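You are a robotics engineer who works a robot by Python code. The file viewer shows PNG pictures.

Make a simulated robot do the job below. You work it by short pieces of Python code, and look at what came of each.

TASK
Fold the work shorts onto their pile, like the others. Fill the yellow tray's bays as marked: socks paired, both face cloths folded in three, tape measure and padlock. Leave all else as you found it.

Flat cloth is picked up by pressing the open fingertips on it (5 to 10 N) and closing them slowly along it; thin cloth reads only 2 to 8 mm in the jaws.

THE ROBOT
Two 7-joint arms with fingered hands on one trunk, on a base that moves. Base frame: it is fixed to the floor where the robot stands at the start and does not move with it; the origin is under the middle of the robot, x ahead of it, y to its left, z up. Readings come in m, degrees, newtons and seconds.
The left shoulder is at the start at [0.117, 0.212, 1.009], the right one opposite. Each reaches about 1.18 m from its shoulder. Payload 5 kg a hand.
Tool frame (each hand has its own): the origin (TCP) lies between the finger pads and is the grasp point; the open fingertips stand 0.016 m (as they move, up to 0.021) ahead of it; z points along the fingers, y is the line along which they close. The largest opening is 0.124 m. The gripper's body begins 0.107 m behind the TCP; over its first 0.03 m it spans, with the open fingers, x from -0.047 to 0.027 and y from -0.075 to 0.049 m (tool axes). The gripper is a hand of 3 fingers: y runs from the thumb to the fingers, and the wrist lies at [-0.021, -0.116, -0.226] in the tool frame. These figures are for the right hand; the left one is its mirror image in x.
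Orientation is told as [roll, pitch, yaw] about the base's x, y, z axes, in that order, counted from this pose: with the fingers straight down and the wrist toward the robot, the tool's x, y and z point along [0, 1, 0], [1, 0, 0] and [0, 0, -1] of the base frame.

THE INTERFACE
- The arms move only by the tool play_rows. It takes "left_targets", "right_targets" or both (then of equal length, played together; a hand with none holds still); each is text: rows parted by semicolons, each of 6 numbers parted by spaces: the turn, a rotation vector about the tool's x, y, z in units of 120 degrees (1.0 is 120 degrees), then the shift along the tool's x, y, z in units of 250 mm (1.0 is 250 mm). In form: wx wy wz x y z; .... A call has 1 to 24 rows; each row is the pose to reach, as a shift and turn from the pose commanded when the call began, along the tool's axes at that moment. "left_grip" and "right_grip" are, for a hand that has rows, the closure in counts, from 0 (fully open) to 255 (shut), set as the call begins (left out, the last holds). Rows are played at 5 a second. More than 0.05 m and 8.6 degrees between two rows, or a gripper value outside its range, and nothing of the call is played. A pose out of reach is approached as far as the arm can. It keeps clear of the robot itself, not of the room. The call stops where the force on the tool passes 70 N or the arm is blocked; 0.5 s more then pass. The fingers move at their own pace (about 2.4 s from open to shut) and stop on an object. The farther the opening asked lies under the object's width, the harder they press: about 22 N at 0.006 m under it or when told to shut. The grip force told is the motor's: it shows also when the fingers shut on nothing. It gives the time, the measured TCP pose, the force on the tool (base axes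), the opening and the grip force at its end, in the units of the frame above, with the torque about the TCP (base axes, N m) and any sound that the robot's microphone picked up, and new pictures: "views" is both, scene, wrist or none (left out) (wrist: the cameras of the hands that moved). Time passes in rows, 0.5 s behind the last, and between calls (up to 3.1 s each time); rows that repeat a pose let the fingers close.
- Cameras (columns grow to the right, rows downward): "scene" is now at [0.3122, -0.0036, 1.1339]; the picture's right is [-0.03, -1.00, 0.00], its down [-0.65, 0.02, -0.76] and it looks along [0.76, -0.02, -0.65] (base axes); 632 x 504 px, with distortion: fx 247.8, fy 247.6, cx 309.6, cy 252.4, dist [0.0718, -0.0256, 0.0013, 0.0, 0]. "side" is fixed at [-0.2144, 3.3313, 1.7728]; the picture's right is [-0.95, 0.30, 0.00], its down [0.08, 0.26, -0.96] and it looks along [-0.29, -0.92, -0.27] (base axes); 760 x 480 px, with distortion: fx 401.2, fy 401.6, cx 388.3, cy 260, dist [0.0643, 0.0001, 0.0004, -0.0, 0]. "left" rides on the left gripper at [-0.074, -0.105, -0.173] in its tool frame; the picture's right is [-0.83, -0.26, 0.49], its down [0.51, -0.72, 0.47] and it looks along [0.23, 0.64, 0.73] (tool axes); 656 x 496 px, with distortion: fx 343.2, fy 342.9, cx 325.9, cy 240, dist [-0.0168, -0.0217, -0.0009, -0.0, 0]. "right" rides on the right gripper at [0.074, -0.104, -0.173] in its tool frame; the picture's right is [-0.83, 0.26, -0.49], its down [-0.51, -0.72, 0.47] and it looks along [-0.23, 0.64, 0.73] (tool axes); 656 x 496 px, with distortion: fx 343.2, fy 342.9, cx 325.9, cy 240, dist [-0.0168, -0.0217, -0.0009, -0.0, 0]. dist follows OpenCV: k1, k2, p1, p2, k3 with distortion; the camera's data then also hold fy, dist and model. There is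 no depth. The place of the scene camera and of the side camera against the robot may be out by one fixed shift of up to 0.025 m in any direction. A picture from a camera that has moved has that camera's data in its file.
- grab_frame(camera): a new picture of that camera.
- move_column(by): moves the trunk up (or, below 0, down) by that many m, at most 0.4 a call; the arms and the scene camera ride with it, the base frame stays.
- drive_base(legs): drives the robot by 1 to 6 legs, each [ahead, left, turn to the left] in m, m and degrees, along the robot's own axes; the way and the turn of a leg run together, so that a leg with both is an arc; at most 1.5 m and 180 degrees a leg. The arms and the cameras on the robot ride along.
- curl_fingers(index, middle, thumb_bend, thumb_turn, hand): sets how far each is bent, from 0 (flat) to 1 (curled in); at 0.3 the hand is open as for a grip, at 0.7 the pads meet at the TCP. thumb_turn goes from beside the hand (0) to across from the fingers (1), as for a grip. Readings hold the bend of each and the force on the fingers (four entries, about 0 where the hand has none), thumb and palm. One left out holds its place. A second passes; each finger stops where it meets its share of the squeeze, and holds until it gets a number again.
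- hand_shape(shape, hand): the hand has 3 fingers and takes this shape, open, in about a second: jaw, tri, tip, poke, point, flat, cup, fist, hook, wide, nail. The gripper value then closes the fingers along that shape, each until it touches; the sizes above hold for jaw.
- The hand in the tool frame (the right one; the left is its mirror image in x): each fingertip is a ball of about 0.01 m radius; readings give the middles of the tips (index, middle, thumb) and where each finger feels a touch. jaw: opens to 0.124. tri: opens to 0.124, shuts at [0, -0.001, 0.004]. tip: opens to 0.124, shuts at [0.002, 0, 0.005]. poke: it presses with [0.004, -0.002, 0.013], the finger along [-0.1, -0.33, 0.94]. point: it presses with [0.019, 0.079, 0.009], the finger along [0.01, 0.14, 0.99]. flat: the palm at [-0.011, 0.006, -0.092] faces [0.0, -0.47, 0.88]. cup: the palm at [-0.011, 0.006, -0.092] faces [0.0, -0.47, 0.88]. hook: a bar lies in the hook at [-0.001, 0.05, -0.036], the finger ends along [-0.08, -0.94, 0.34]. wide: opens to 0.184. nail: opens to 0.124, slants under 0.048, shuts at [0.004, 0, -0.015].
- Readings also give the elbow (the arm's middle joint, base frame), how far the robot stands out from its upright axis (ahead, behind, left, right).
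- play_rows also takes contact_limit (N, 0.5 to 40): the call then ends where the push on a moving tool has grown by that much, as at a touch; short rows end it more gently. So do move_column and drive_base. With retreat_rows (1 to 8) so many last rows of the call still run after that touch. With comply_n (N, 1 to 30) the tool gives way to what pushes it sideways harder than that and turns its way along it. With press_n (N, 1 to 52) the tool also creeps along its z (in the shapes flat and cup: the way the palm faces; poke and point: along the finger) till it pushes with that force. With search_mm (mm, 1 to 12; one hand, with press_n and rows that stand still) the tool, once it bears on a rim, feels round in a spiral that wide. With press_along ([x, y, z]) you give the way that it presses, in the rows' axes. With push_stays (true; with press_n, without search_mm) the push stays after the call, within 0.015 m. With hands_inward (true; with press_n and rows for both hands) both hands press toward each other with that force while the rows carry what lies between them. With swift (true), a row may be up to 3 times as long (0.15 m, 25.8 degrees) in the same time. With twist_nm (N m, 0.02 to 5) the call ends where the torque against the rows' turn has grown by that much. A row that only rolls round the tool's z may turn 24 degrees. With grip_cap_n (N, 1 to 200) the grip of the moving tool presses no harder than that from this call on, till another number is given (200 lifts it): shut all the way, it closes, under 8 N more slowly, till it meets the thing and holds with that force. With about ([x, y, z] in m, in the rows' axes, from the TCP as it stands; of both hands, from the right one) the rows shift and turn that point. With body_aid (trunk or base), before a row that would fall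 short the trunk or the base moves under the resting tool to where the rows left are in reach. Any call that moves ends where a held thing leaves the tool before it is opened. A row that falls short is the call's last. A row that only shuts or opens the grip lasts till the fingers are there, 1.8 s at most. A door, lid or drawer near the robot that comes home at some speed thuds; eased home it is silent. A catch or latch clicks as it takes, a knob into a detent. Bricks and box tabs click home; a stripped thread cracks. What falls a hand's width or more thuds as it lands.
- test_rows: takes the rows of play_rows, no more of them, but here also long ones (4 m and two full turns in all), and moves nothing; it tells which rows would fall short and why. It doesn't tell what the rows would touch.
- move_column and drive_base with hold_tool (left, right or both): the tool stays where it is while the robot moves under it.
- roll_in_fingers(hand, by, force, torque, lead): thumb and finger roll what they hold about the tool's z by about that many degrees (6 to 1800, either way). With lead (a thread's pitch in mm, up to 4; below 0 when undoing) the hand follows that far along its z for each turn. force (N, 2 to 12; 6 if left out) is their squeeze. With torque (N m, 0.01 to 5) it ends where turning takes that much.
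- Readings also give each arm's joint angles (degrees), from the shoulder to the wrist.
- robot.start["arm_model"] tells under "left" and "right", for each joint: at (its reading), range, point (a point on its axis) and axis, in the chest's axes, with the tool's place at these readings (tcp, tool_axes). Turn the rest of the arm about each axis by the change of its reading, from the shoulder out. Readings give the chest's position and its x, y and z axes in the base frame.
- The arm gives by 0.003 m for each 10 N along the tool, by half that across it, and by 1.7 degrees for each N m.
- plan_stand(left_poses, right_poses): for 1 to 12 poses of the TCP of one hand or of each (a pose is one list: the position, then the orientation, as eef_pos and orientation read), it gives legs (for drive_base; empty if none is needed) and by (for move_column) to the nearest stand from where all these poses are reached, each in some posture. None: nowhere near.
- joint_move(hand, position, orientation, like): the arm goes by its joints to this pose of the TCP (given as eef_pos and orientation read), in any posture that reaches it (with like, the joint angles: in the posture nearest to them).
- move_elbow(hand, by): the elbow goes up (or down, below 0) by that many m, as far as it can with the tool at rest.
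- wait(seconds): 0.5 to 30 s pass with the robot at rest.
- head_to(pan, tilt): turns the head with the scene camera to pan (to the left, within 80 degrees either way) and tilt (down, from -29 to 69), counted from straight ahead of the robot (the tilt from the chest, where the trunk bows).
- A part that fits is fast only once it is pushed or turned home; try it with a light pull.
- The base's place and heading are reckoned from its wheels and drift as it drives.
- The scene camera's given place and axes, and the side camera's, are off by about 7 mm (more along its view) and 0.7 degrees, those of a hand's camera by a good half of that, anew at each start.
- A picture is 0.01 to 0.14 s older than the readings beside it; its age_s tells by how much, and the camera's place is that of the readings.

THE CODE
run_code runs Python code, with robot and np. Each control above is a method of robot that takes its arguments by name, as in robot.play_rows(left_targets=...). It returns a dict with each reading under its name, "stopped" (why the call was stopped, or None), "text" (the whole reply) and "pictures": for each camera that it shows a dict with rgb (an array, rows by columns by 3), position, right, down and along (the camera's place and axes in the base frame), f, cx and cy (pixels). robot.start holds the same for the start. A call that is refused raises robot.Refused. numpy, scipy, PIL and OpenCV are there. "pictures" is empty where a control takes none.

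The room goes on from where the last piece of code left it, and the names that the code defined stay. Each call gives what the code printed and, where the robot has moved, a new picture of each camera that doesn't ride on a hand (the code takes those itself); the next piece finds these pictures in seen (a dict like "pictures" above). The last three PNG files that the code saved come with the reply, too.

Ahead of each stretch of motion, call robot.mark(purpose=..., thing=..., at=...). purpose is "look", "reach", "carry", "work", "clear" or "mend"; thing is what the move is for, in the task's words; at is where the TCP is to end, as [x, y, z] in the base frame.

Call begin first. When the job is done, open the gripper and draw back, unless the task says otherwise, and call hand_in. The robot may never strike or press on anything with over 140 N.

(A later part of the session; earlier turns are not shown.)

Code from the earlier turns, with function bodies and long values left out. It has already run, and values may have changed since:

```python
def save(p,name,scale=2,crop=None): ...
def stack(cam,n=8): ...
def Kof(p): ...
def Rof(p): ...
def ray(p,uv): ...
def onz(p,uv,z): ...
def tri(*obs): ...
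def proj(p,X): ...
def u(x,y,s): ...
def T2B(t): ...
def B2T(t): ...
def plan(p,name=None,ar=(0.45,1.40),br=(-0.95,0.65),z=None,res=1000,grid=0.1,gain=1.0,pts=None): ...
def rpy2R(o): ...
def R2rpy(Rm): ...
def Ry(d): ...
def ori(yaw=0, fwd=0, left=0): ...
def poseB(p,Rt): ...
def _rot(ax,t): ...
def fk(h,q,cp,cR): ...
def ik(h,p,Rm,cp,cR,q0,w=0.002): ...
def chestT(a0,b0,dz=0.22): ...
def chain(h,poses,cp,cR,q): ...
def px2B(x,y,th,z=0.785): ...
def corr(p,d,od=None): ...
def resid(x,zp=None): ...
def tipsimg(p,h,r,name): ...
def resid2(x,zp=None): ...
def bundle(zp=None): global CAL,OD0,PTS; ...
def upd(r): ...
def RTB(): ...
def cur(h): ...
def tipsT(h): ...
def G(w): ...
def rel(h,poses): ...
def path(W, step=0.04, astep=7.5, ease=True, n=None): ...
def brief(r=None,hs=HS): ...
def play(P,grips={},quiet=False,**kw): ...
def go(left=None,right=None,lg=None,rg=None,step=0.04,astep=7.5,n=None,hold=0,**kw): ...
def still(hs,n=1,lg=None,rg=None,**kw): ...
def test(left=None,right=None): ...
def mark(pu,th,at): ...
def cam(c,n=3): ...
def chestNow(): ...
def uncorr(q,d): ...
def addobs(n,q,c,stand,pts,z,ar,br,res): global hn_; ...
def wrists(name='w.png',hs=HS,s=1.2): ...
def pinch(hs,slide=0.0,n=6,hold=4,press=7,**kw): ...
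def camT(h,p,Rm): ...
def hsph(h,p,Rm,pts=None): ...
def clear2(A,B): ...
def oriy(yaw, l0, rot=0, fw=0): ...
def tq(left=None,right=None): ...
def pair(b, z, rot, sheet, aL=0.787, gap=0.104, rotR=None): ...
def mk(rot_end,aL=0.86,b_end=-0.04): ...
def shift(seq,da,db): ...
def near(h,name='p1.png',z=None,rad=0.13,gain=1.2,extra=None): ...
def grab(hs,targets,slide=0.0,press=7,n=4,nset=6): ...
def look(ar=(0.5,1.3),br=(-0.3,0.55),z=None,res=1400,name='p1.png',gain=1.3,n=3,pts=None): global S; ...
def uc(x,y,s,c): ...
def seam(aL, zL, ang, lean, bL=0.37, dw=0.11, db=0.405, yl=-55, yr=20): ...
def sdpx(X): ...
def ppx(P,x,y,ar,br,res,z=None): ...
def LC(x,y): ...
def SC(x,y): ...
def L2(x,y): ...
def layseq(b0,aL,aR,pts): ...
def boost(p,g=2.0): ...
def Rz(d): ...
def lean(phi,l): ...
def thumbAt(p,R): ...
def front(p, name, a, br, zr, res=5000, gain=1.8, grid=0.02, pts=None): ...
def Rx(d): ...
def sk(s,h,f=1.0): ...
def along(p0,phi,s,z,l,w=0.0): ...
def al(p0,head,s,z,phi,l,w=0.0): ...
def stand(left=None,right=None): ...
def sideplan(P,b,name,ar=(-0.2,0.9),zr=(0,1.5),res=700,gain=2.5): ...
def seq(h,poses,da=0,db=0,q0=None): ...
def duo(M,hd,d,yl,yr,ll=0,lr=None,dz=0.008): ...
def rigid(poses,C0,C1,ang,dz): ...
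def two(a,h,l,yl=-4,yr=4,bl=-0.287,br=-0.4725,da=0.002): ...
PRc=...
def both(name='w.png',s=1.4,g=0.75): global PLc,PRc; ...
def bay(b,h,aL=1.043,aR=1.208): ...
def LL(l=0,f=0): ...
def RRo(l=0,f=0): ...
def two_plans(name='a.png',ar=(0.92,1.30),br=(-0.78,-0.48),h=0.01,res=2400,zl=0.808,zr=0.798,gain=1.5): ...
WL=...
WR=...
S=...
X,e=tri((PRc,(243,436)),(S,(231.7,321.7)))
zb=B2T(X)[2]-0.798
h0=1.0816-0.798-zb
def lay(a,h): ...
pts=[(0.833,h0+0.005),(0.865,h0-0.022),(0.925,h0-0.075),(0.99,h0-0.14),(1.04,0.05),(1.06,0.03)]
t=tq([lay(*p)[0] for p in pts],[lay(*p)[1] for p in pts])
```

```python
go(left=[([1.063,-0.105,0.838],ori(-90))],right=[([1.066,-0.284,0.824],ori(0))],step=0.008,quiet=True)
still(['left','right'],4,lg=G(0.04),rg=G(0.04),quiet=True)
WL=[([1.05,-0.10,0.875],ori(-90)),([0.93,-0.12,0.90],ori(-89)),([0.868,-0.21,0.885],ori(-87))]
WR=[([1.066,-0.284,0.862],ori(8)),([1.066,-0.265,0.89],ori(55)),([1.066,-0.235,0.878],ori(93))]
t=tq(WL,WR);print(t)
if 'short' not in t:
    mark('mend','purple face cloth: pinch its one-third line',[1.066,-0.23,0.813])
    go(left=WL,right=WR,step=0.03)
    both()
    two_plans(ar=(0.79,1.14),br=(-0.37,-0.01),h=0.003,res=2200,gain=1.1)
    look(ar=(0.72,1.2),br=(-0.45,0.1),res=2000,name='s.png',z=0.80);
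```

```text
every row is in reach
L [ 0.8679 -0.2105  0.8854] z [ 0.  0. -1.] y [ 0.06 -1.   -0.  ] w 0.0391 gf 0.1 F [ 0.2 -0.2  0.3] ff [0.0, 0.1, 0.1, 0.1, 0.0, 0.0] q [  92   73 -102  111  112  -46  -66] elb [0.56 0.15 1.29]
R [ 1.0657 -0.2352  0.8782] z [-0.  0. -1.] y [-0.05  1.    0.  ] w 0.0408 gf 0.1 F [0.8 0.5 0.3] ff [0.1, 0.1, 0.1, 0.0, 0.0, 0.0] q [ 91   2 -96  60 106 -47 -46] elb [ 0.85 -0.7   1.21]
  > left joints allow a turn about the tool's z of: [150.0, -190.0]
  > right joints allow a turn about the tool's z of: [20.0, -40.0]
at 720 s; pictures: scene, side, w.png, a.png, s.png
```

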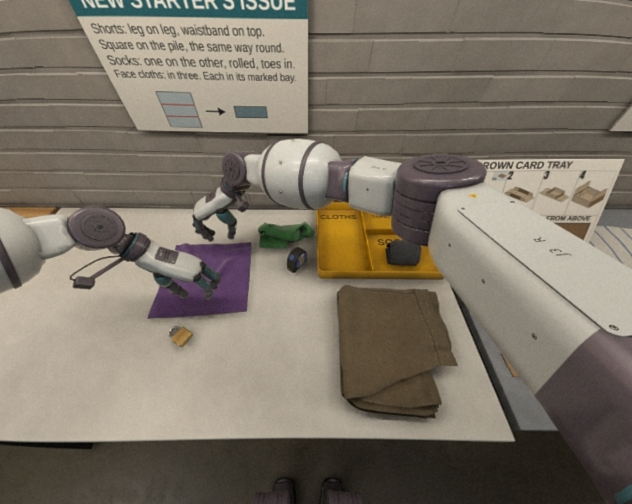

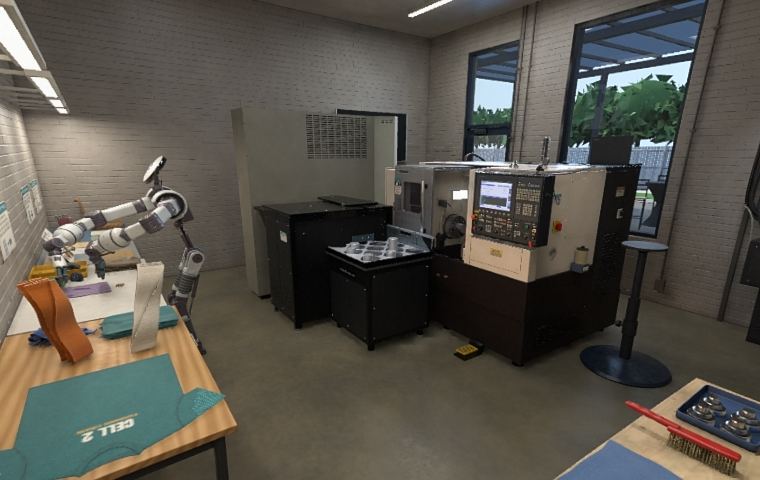

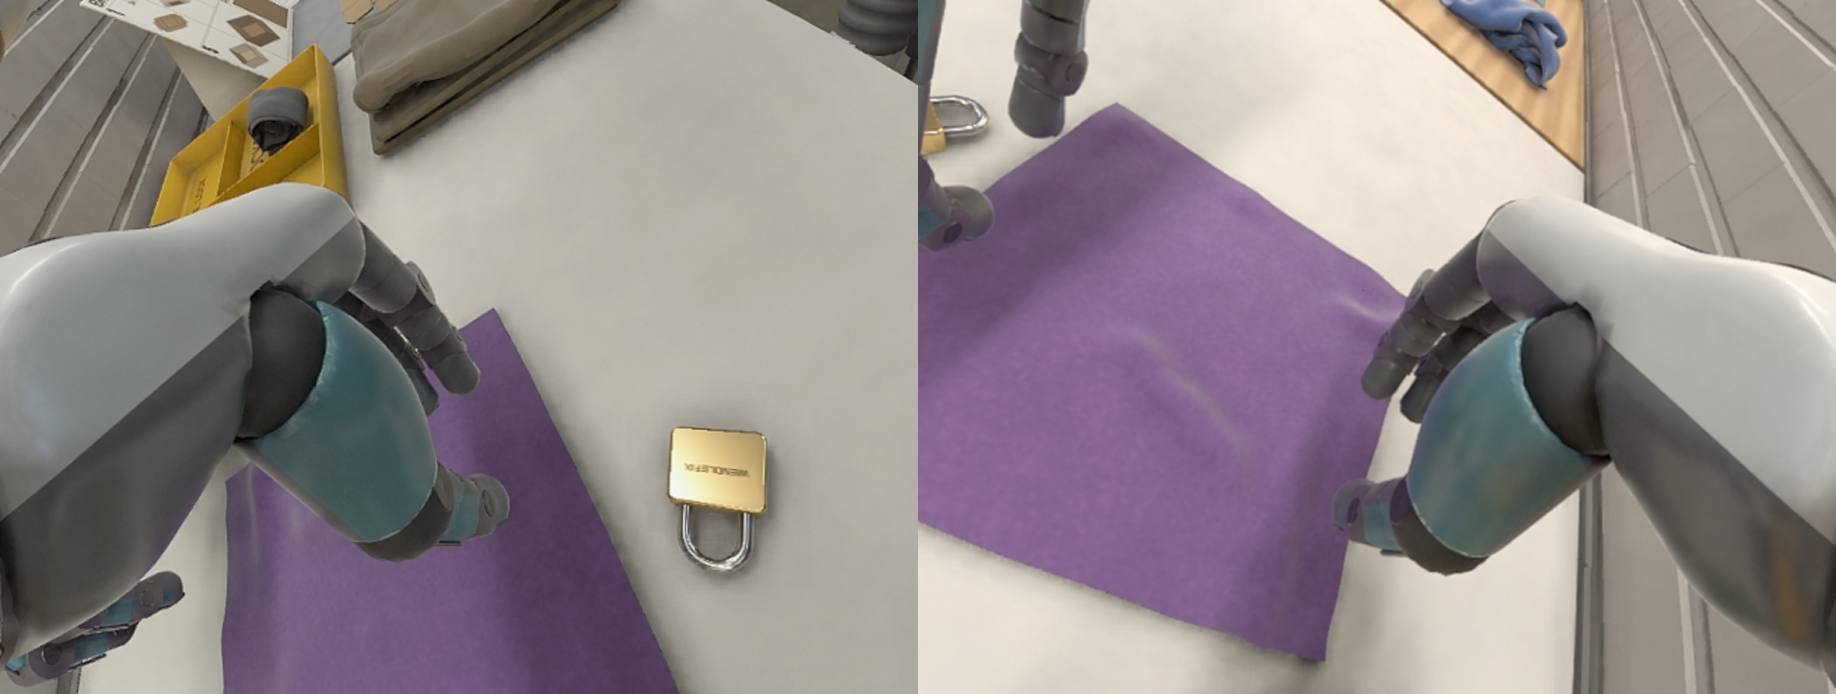

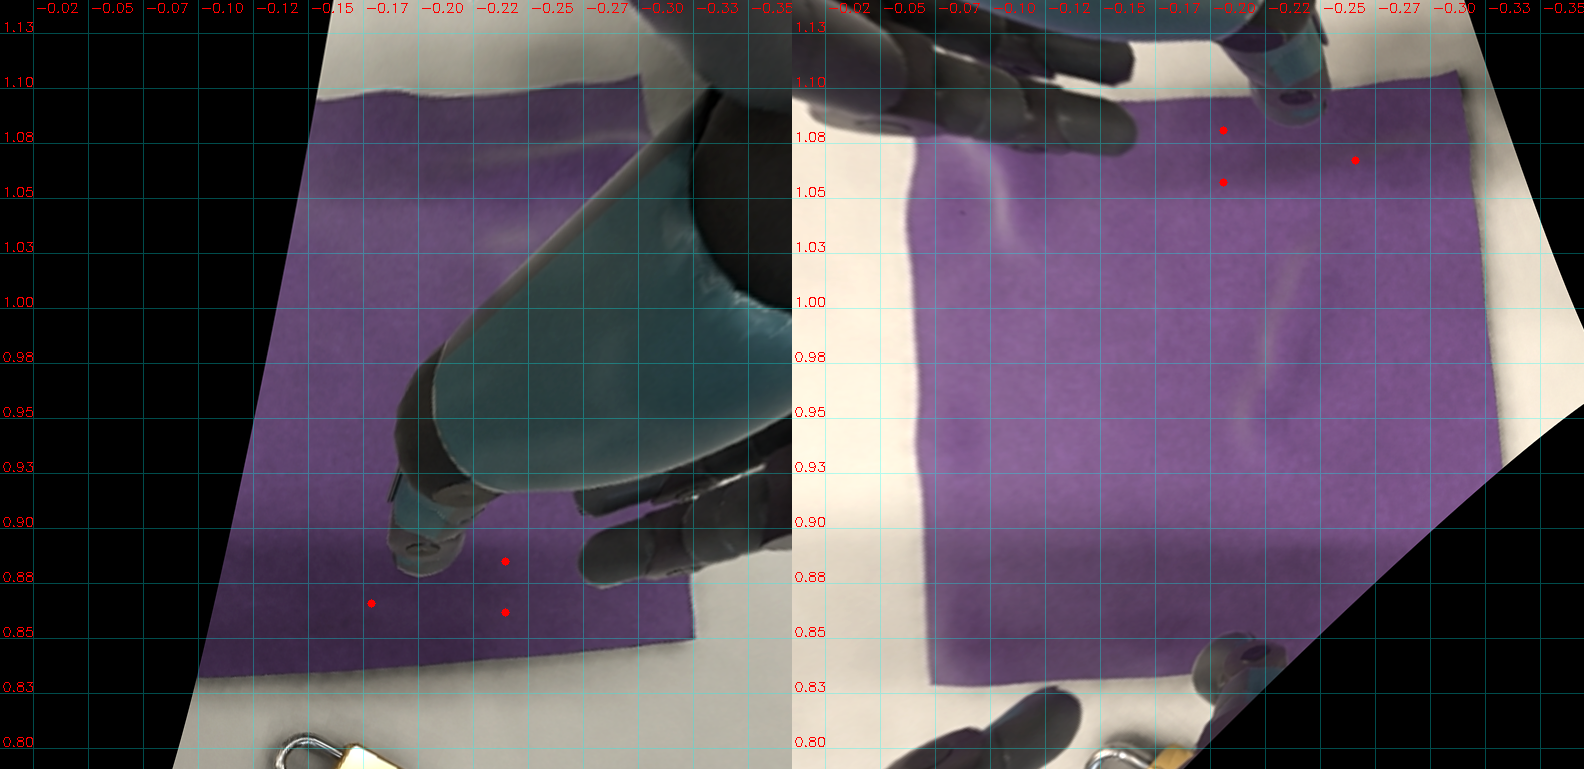

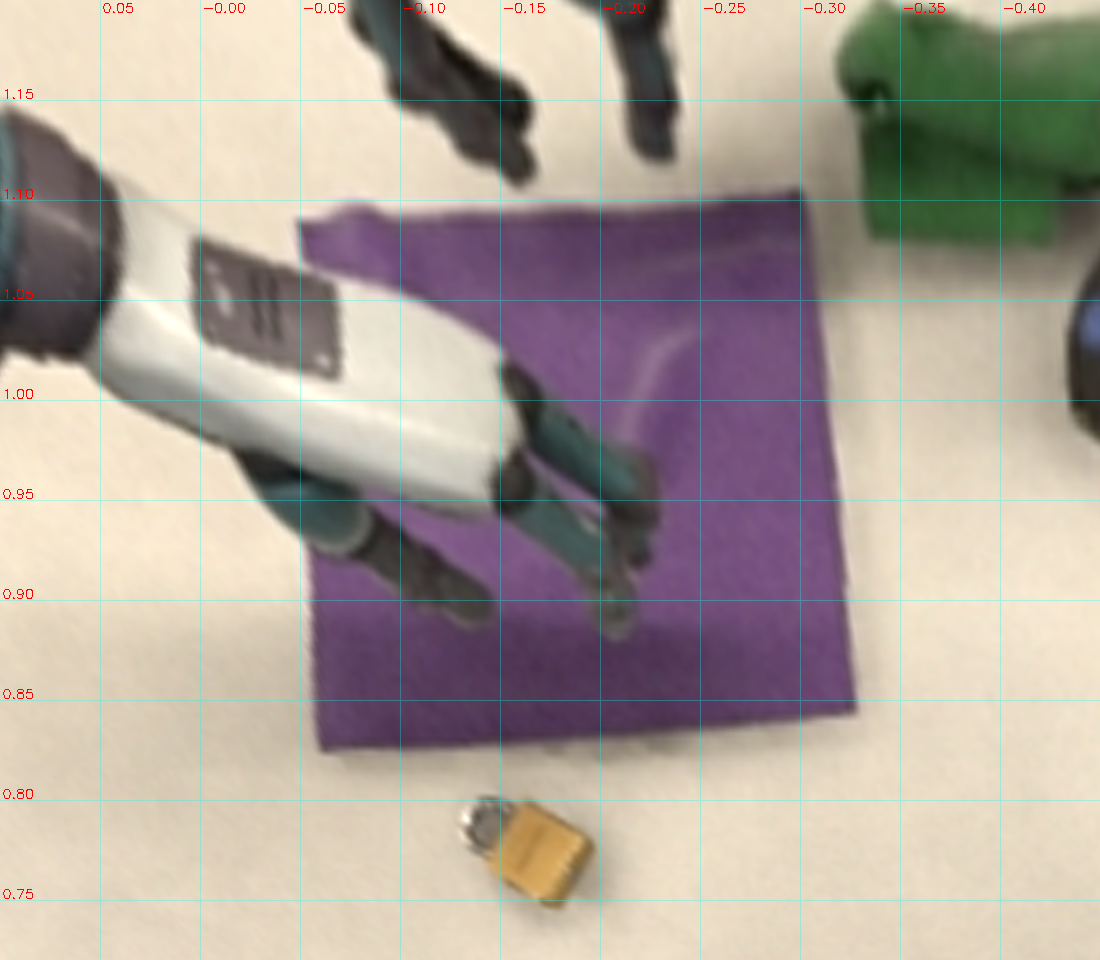

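```python
YL=ori(-84.5);YR=ori(95.5)
go(left=[([0.872,-0.2375,0.845],YL)],right=[([1.064,-0.231,0.837],YR)],step=0.02,quiet=True)
grab(['left','right'],[([0.872,-0.2375,0.83],YL),([1.064,-0.231,0.821],YR)],press=7.5)
mark('carry','purple face cloth',[1.205,-0.655,1.03])
go(left=[([0.875,-0.2375,0.86],YL),([0.885,-0.22,0.95],ori(-86)),([0.90,-0.225,1.04],ori(-88))],right=[([1.062,-0.231,0.851],YR),([1.072,-0.217,0.941],ori(94)),([1.087,-0.228,1.031],ori(92))],step=0.025)
both()
S=cam('scene',3); save(S,'s.png',4,crop=(110,150,330,350))
SD=robot.grab_frame(camera='side')['pictures']['side']; sideplan(SD,-0.225,'c.png',ar=(0.75,1.2),zr=(0.76,1.1),res=2200,gain=1.2)
```

```text
contact [array([ 0.8722, -0.2382,  0.8216]), array([ 1.0635, -0.2314,  0.8116])] [8.0, 9.2]
L [ 0.8719 -0.2392  0.8222] z [ 0. -0. -1.] y [ 0.1  -0.99  0.01] w 0.0 gf 0.1 F [ 0.4 -2.1  9.6] ff [0.0, 0.0, 0.0, 0.0, 0.0, 0.1] q [  87   68 -104  108  109  -38  -64] elb [0.59 0.13 1.26]
R [ 1.0634 -0.2318  0.8111] z [-0. -0. -1.] y [-0.1   0.99  0.  ] w 0.0007 gf 22.3 F [0.2 0.3 7.1] ff [0.0, 0.0, 0.1, 0.1, 0.1, 0.0] q [ 85  -2 -95  51 108 -49 -56] elb [ 0.83 -0.67  1.17]
  > left_mean force: [0.48, -0.58, 7.8]
  > right_mean force: [0.36, 0.95, 7.62]
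  > left joints allow a turn about the tool's z of: [160.0, -20.0]
  > right joints allow a turn about the tool's z of: [20.0, -30.0]
L [ 0.9009 -0.2237  1.0361] z [ 0. -0. -1.] y [ 0.04 -1.    0.  ] w 0.0 gf 22.2 F [ 0.1 -0.3  0.2] ff [0.0, 0.0, 0.0, 0.0, 0.0, 0.2] q [102  73 -95 113 116 -59 -58] elb [0.56 0.15 1.32]
R [ 1.0875 -0.2273  1.0284] z [ 0.   -0.01 -1.  ] y [-0.03  1.   -0.01] w 0.0 gf 22.3 F [ 0.7  0.4 -0.5] ff [0.0, 0.1, 0.0, 0.0, 0.0, 0.0] q [101   2 -92  63 109 -55 -40] elb [ 0.86 -0.71  1.29]
  > left joints allow a turn about the tool's z of: [140.0, -190.0]
  > right joints allow a turn about the tool's z of: [120.0, -50.0]
at 731 s; pictures: scene, side, w.png, s.png, c.png
```

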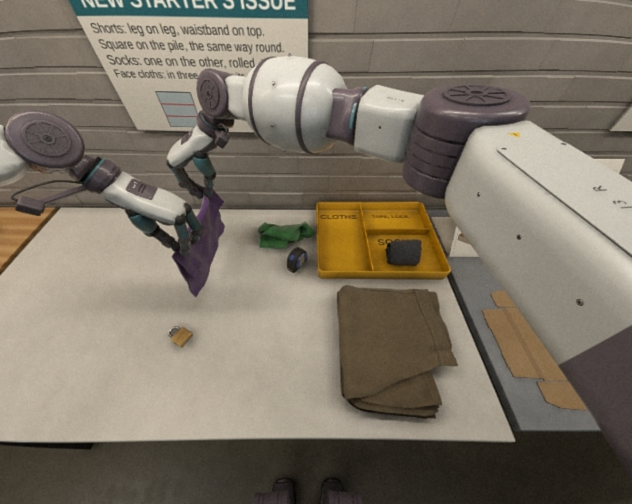

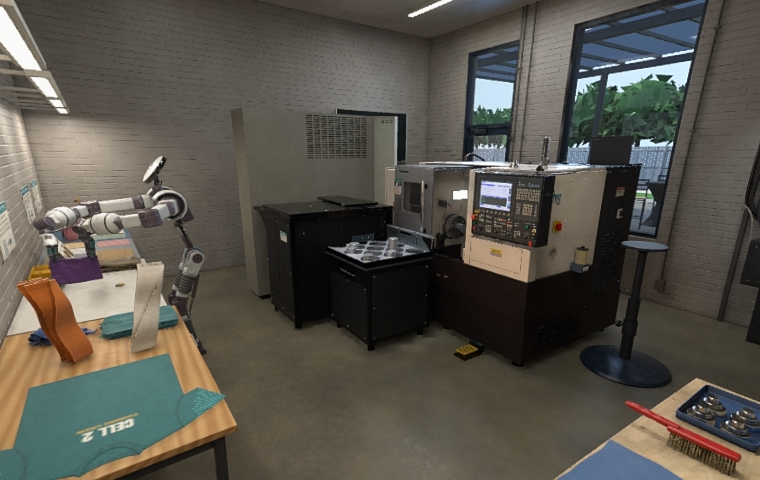

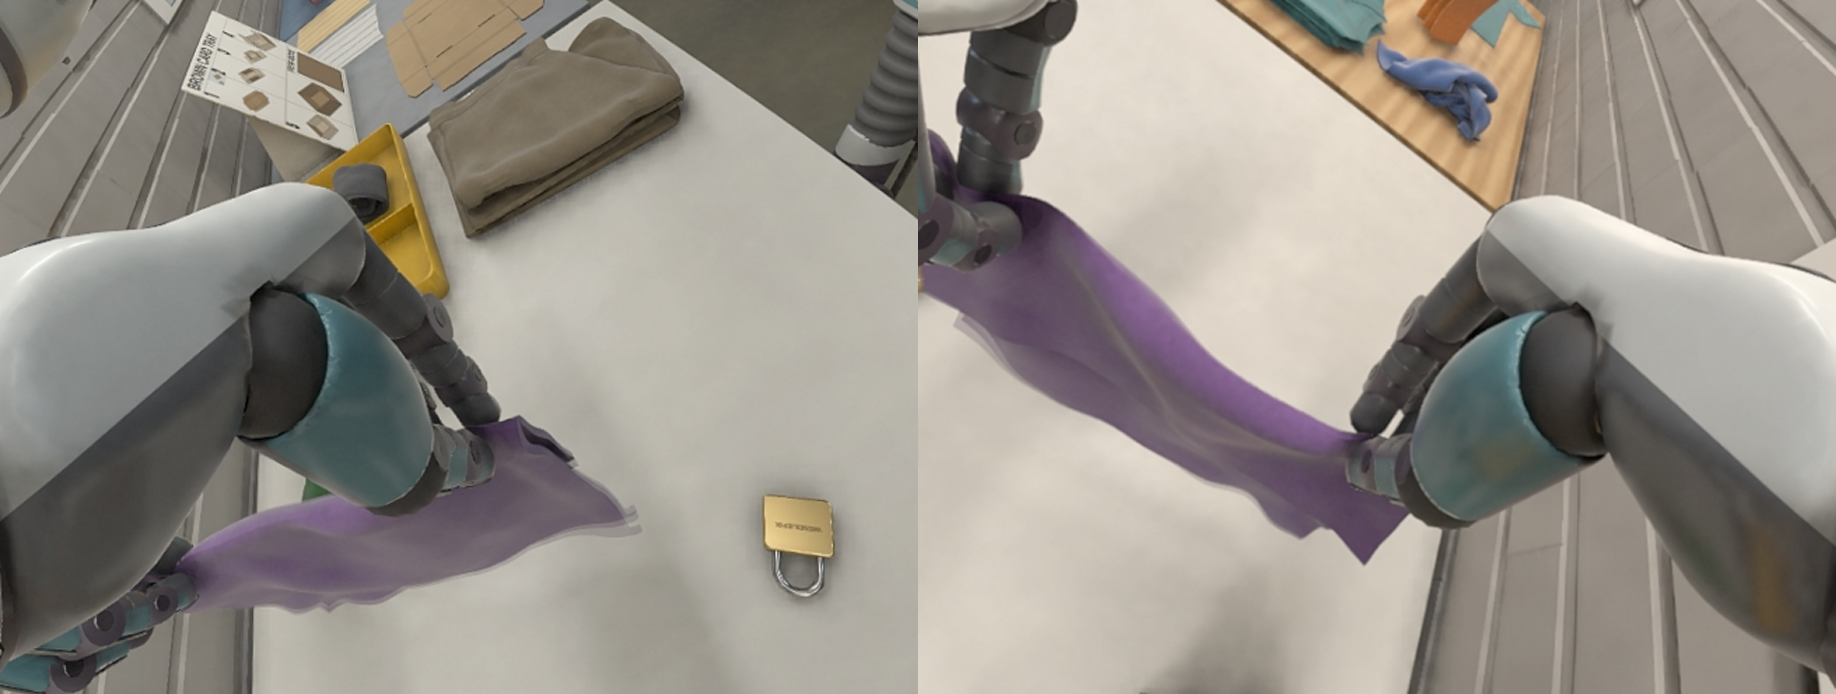

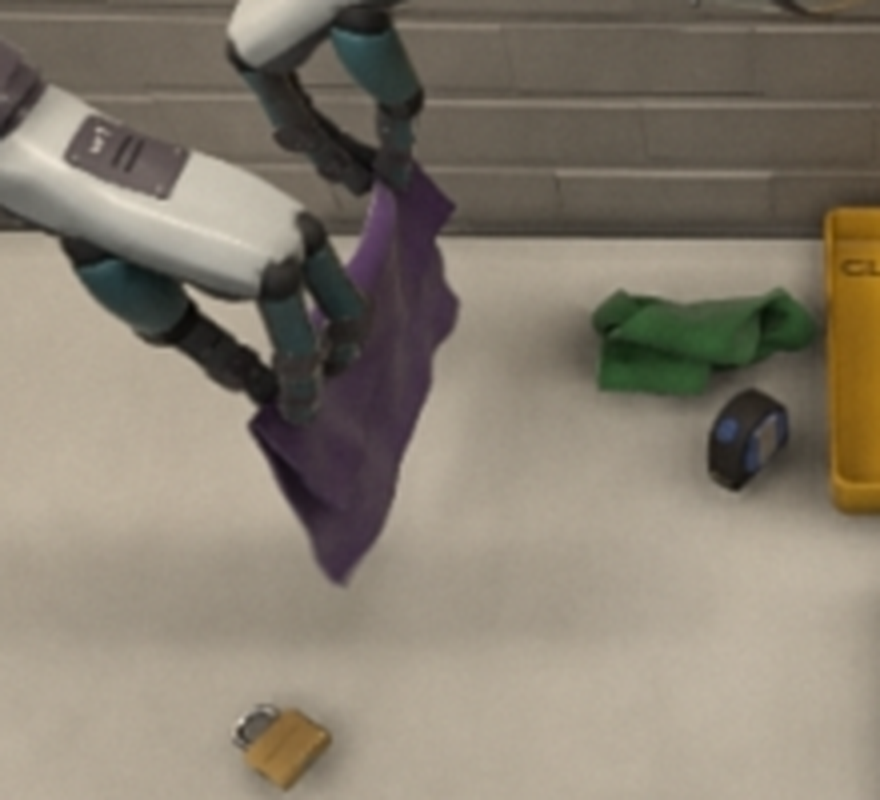

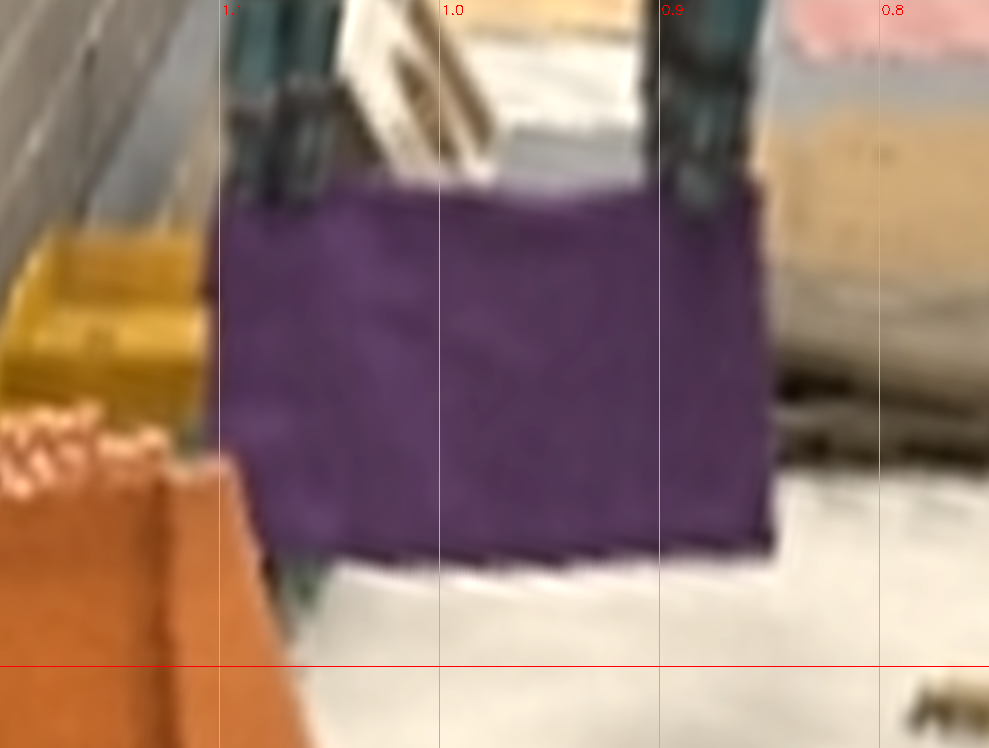

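```python
def bay2(b,h,l=0,aL=1.018,aR=1.208,db=0.004): return ([aL,b+db,0.811+h],ori(-90,0,l)),([aR,b,0.801+h],ori(90,0,l))
WL=[([0.93,-0.30,1.085],ori(-90)),([1.0,-0.55,1.09],ori(-90)),([1.018,-0.655,1.06],ori(-90)),bay2(-0.672,0.205)[0]]
WR=[([1.119,-0.304,1.076],ori(90)),([1.19,-0.554,1.08],ori(90)),([1.208,-0.659,1.05],ori(90)),bay2(-0.672,0.205)[1]]
pts=[(-0.666,0.178),(-0.64,0.16),(-0.605,0.13),(-0.565,0.10,10),(-0.60,0.07,20),(-0.65,0.04,22)]
t=tq(WL+[bay2(*p)[0] for p in pts],WR+[bay2(*p)[1] for p in pts]);print(t)
if 'short' not in t:
    go(left=WL,right=WR,step=0.028)
    both()
    two_plans(h=0.02,br=(-0.78,-0.50))
    SD=robot.grab_frame(camera='side')['pictures']['side']; sideplan(SD,-0.67,'c.png',ar=(0.85,1.3),zr=(0.76,1.1),res=2200,gain=1.2)
```

```text
every row is in reach
L [ 1.0164 -0.6682  1.0139] z [-0.  0. -1.] y [ 0. -1. -0.] w 0.0 gf 21.9 F [ 0.1 -0.3  0.4] ff [0.0, 0.1, 0.0, 0.1, 0.0, 0.0] q [103  21 -98  89 105 -47 -29] elb [ 0.85 -0.16  1.31]
R [ 1.2078 -0.6715  1.0046] z [ 0. -0. -1.] y [0. 1. 0.] w 0.0 gf 22.0 F [0.5 0.6 0. ] ff [0.0, 0.0, 0.1, 0.0, 0.1, 0.0] q [ 96  30 -85  54 119 -72 -74] elb [ 0.81 -0.93  1.27]
  > left joints allow a turn about the tool's z of: [100.0, -140.0]
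  > right joints allow a turn about the tool's z of: [120.0, -40.0]
at 738 s; pictures: scene, side, w.png, a.png, c.png
```

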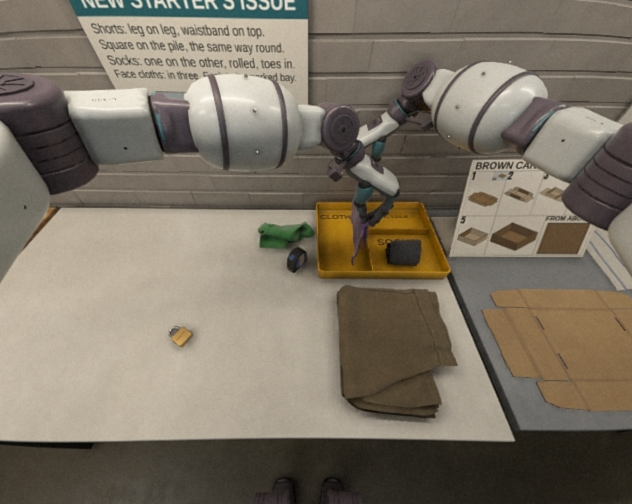

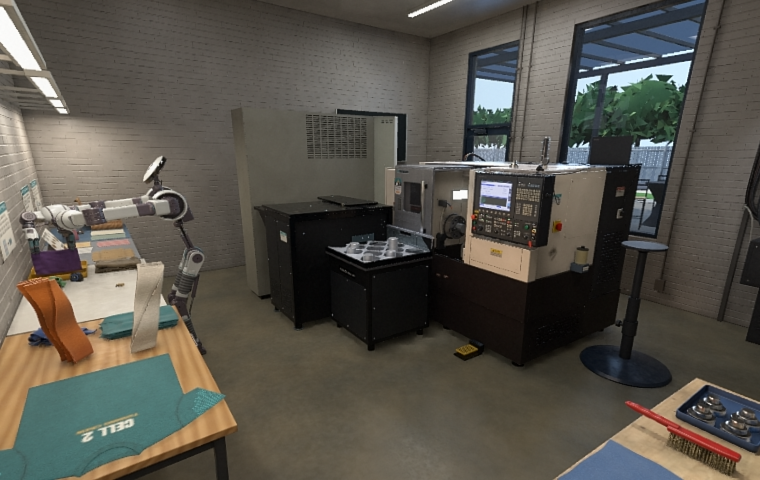

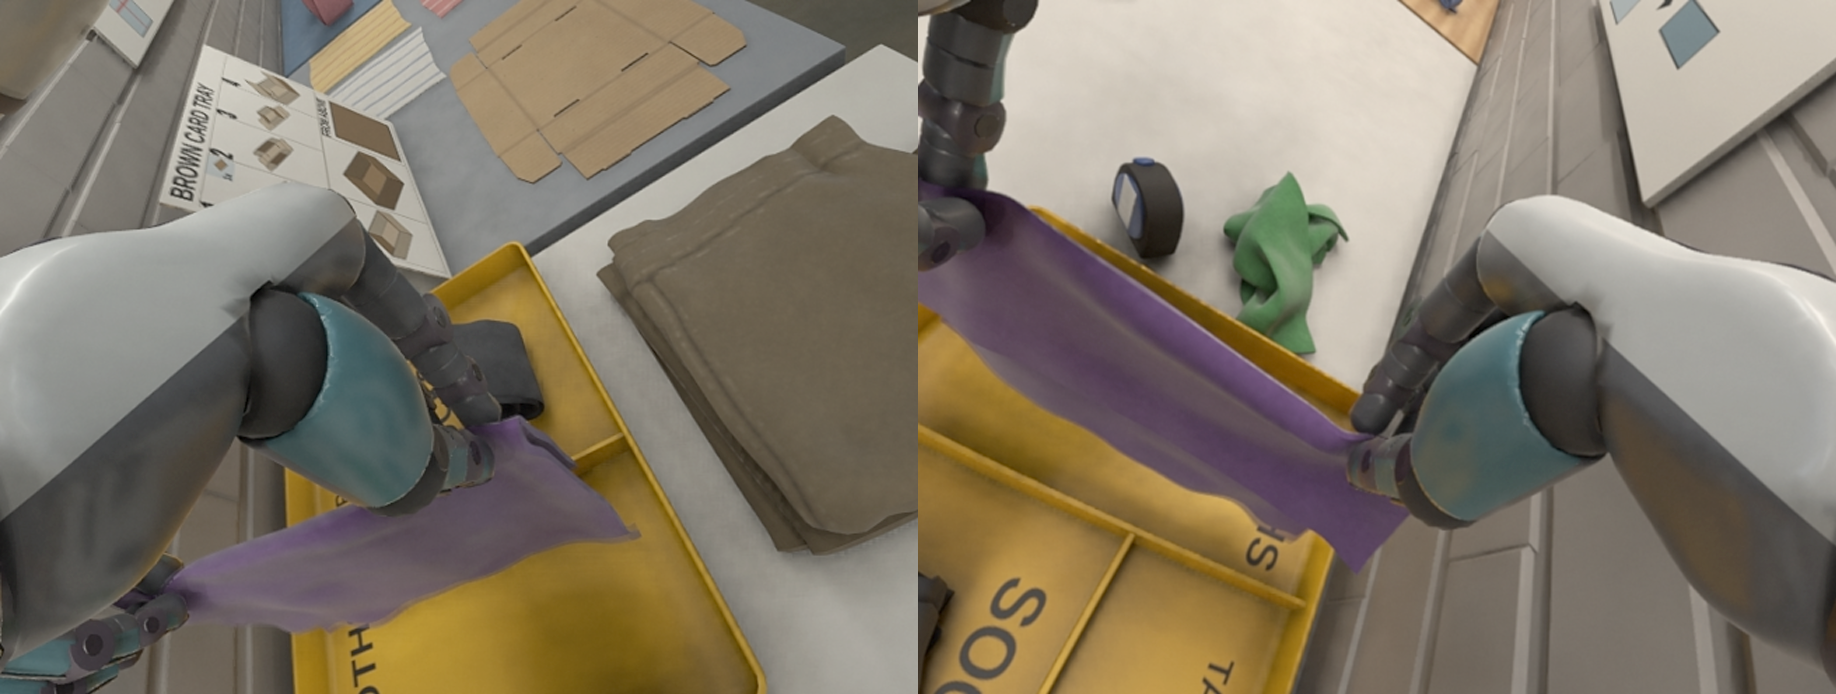

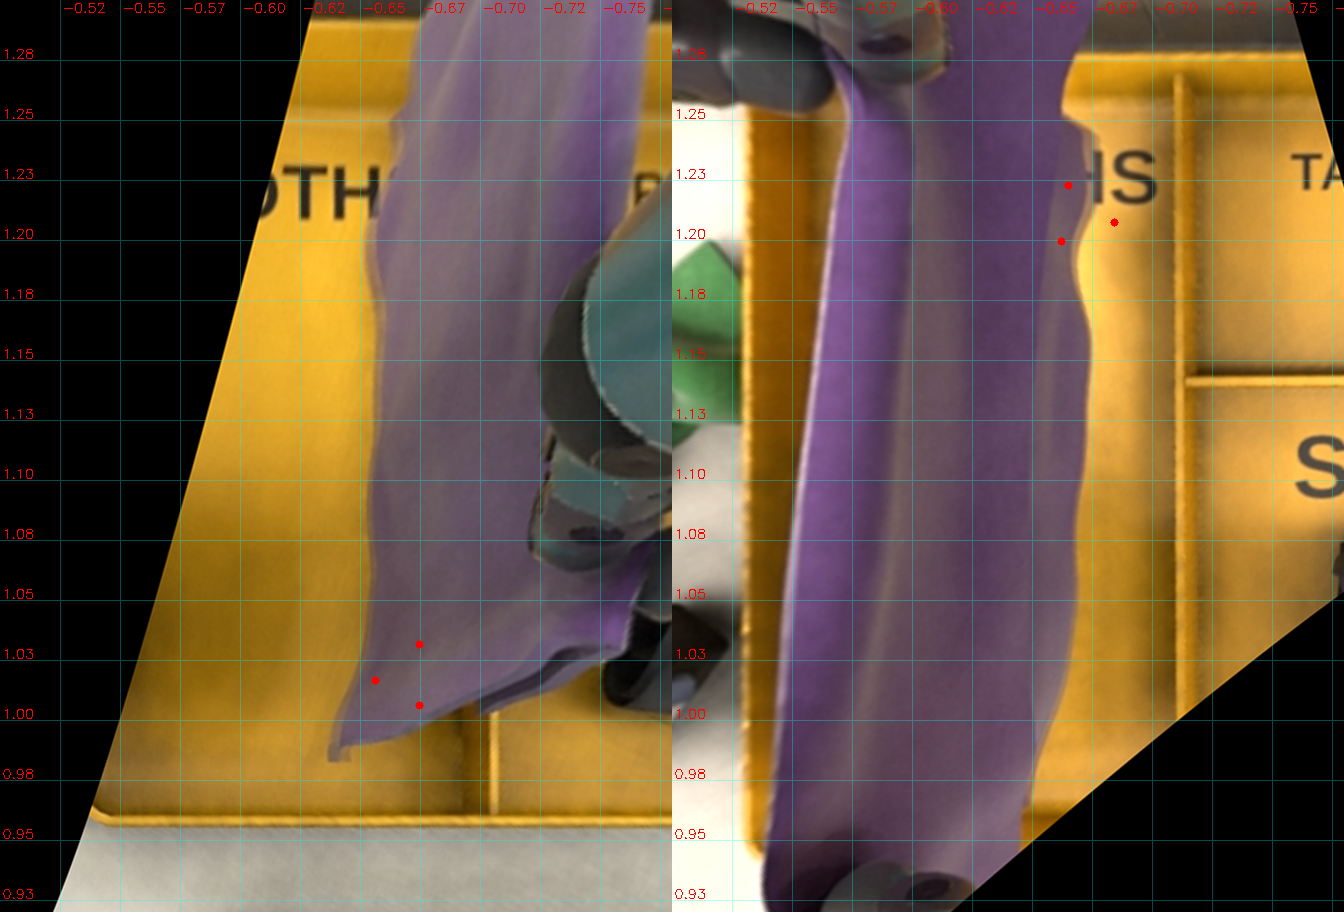

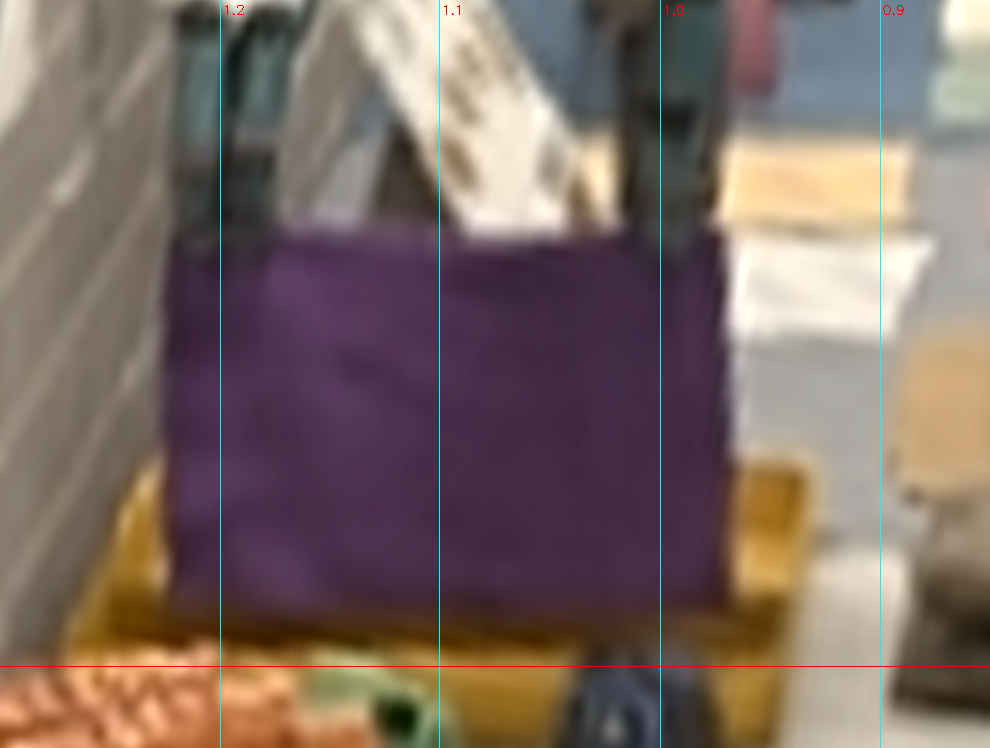

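```python
pts=[(-0.688,0.19),(-0.678,0.175),(-0.65,0.162),(-0.615,0.137),(-0.574,0.108)]
mark('work','purple face cloth: lay it in three in the CLOTHS bay',[1.208,-0.574,0.909])
go(left=[bay2(*p)[0] for p in pts],right=[bay2(*p)[1] for p in pts],step=0.012)
both()
two_plans(h=0.006,br=(-0.76,-0.48))
S=cam('scene',5); save(S,'s.png',8,crop=(290,180,410,290))
```

```text
L [ 1.0185 -0.5698  0.919 ] z [-0.  0. -1.] y [-0.01 -1.    0.  ] w 0.0 gf 22.0 F [ 0.1 -0.3  0.5] ff [0.0, 0.1, 0.0, 0.0, 0.0, 0.0] q [ 96  30 -99  90 104 -45 -40] elb [ 0.81 -0.09  1.26]
R [ 1.2073 -0.5734  0.9098] z [ 0.  0. -1.] y [-0.  1.  0.] w 0.0 gf 22.0 F [ 0.7  0.7 -0.3] ff [0.0, 0.0, 0.0, 0.0, 0.0, 0.0] q [ 91  21 -86  49 116 -65 -74] elb [ 0.83 -0.86  1.22]
  > left joints allow a turn about the tool's z of: [110.0, -180.0]
  > right joints allow a turn about the tool's z of: [120.0, -30.0]
at 741 s; pictures: scene, side, w.png, a.png, s.png
```

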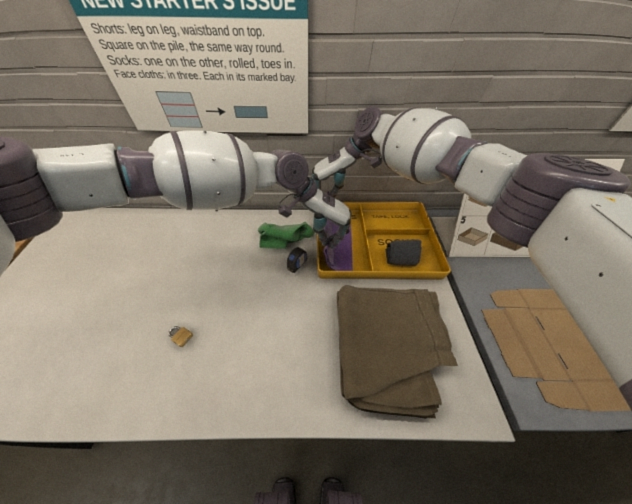

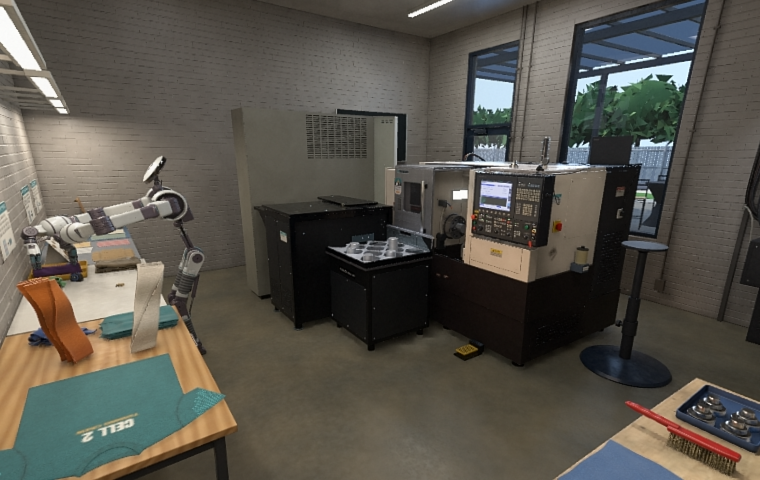

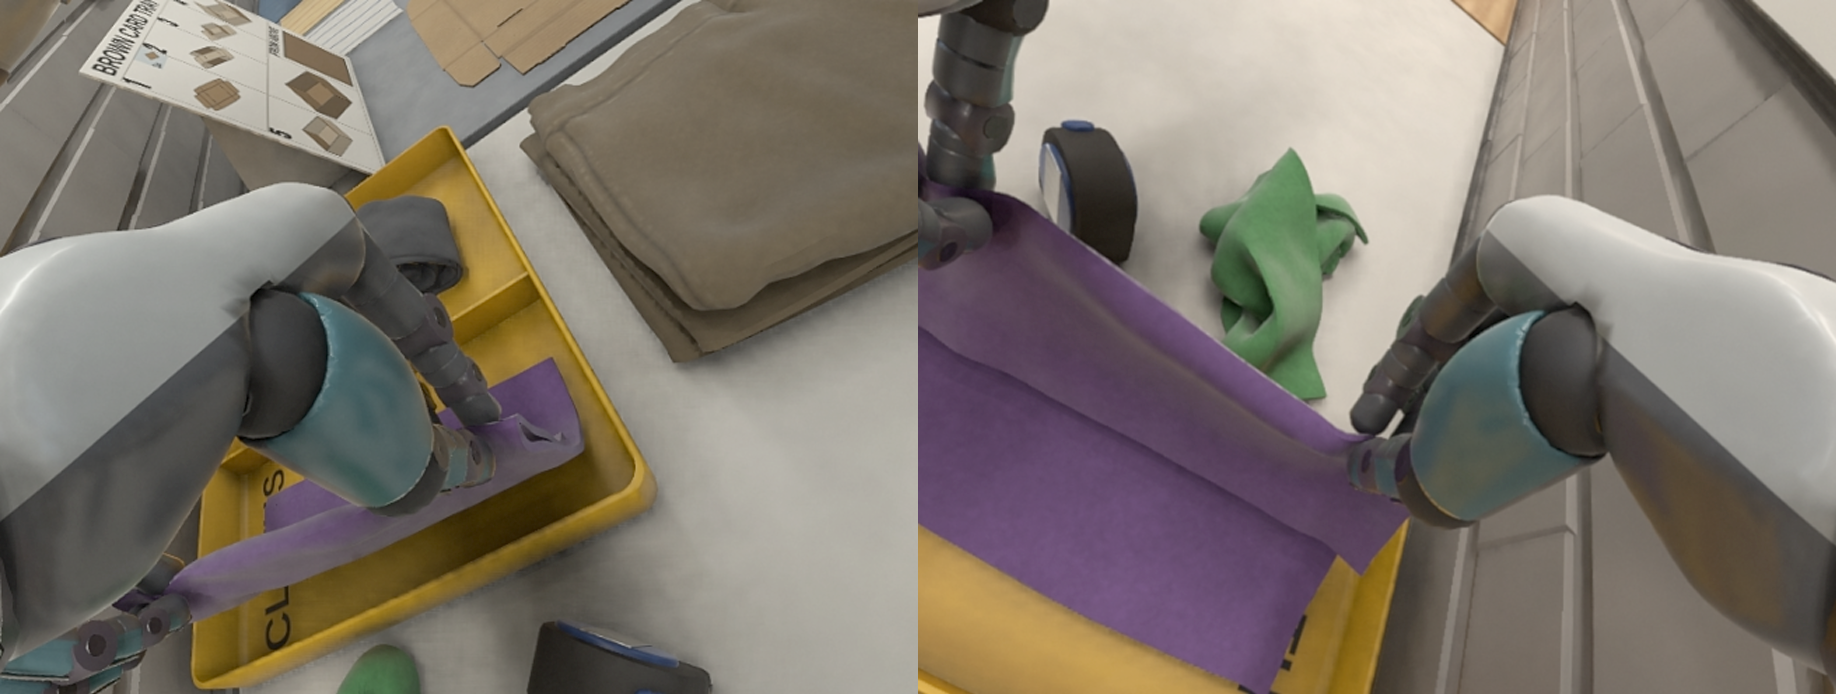

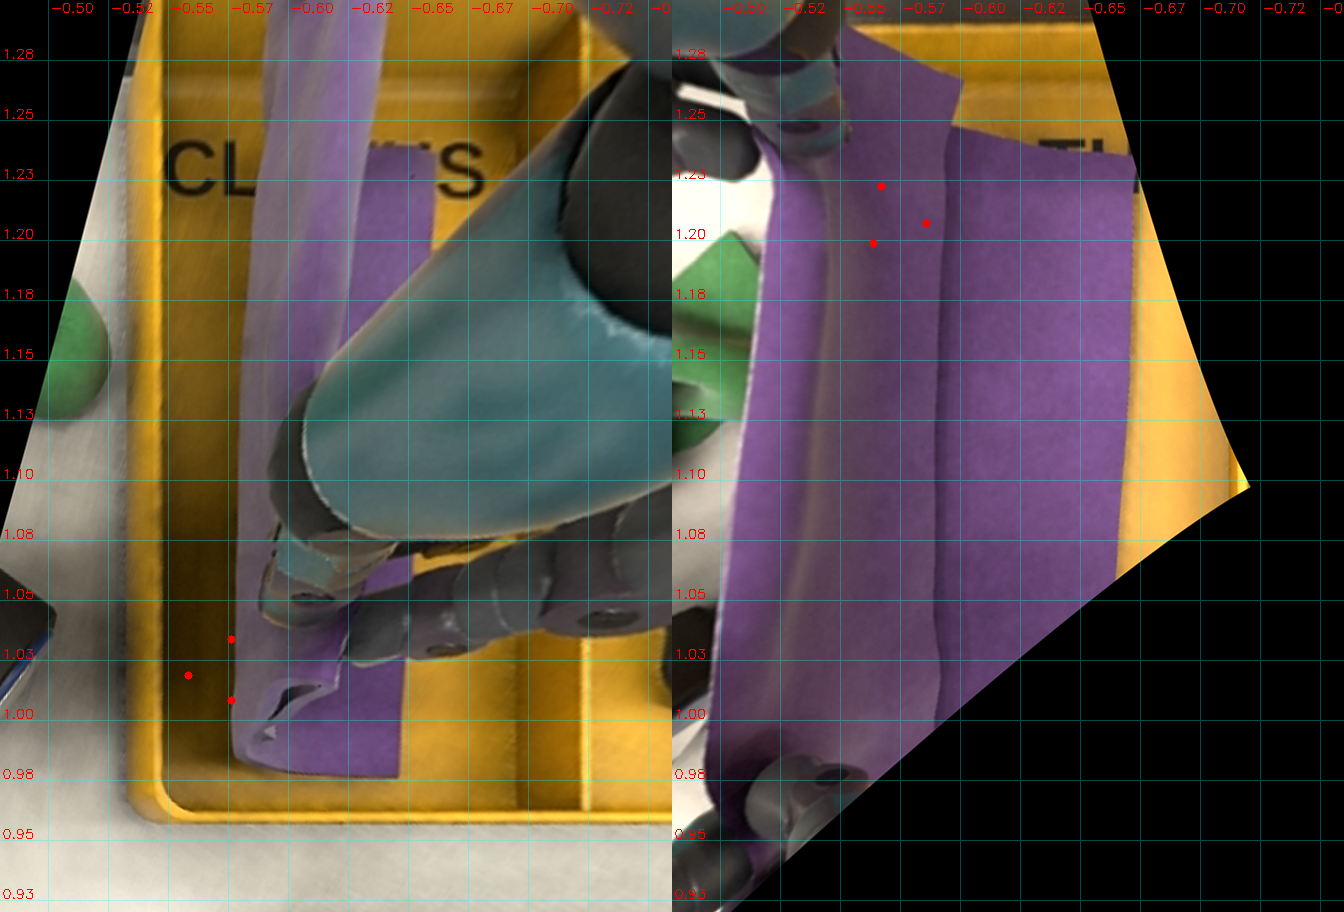

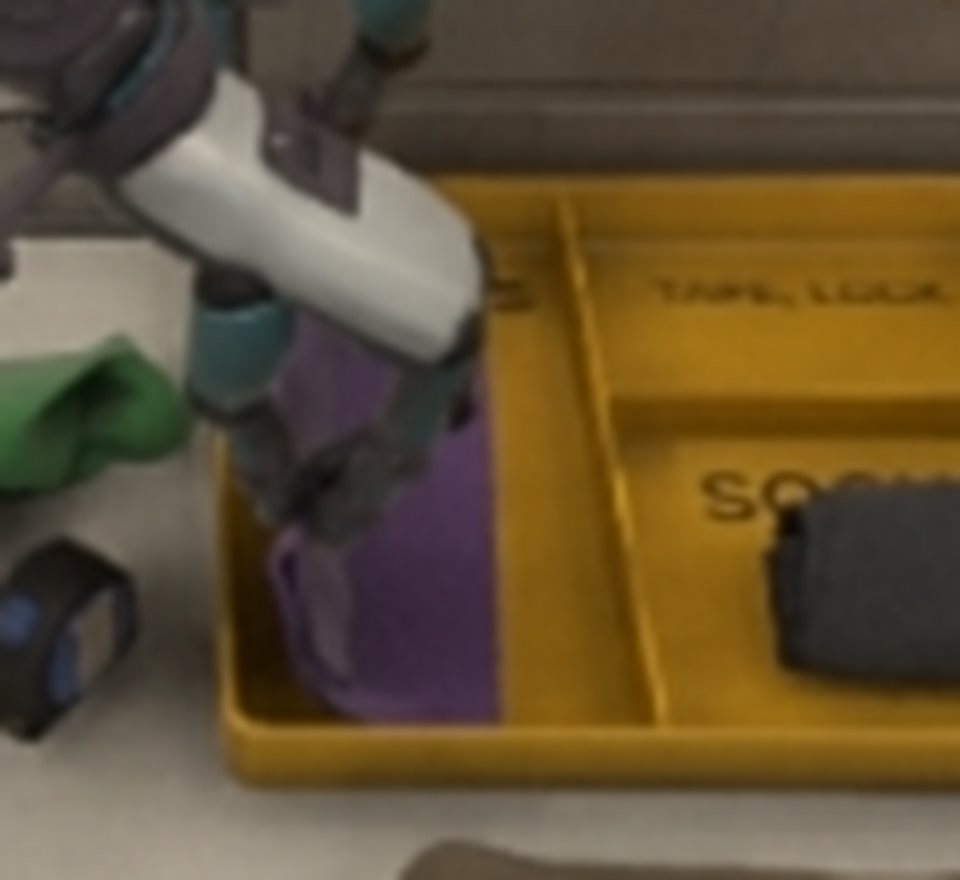

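```python
pts=[(-0.567,0.09,13)]
go(left=[bay2(*p,db=0.013)[0] for p in pts],right=[bay2(*p)[1] for p in pts],step=0.008,astep=3.5)
both()
two_plans(h=0.008,br=(-0.76,-0.48))
S=cam('scene',5); save(S,'s.png',8,crop=(290,180,410,290))
```

```text
L [ 1.018  -0.5537  0.9012] z [ 0.01  0.22 -0.97] y [-0.   -0.97 -0.22] w 0.0 gf 22.1 F [ 0.3 -0.6  0.5] ff [0.0, 0.0, 0.0, 0.0, 0.0, 0.1] q [ 101   25 -106   89   98  -50  -31] elb [ 0.83 -0.13  1.29]
R [ 1.2076 -0.5679  0.8911] z [-0.    0.23 -0.97] y [0.   0.97 0.23] w 0.0 gf 21.8 F [ 0.5  0.4 -0.1] ff [0.0, 0.1, 0.0, 0.0, 0.0, 0.0] q [ 84  21 -77  44 124 -66 -84] elb [ 0.82 -0.86  1.18]
  > left joints allow a turn about the tool's z of: [110.0, -170.0]
  > right joints allow a turn about the tool's z of: [50.0, -20.0]
at 743 s; pictures: scene, side, w.png, a.png, s.png
```

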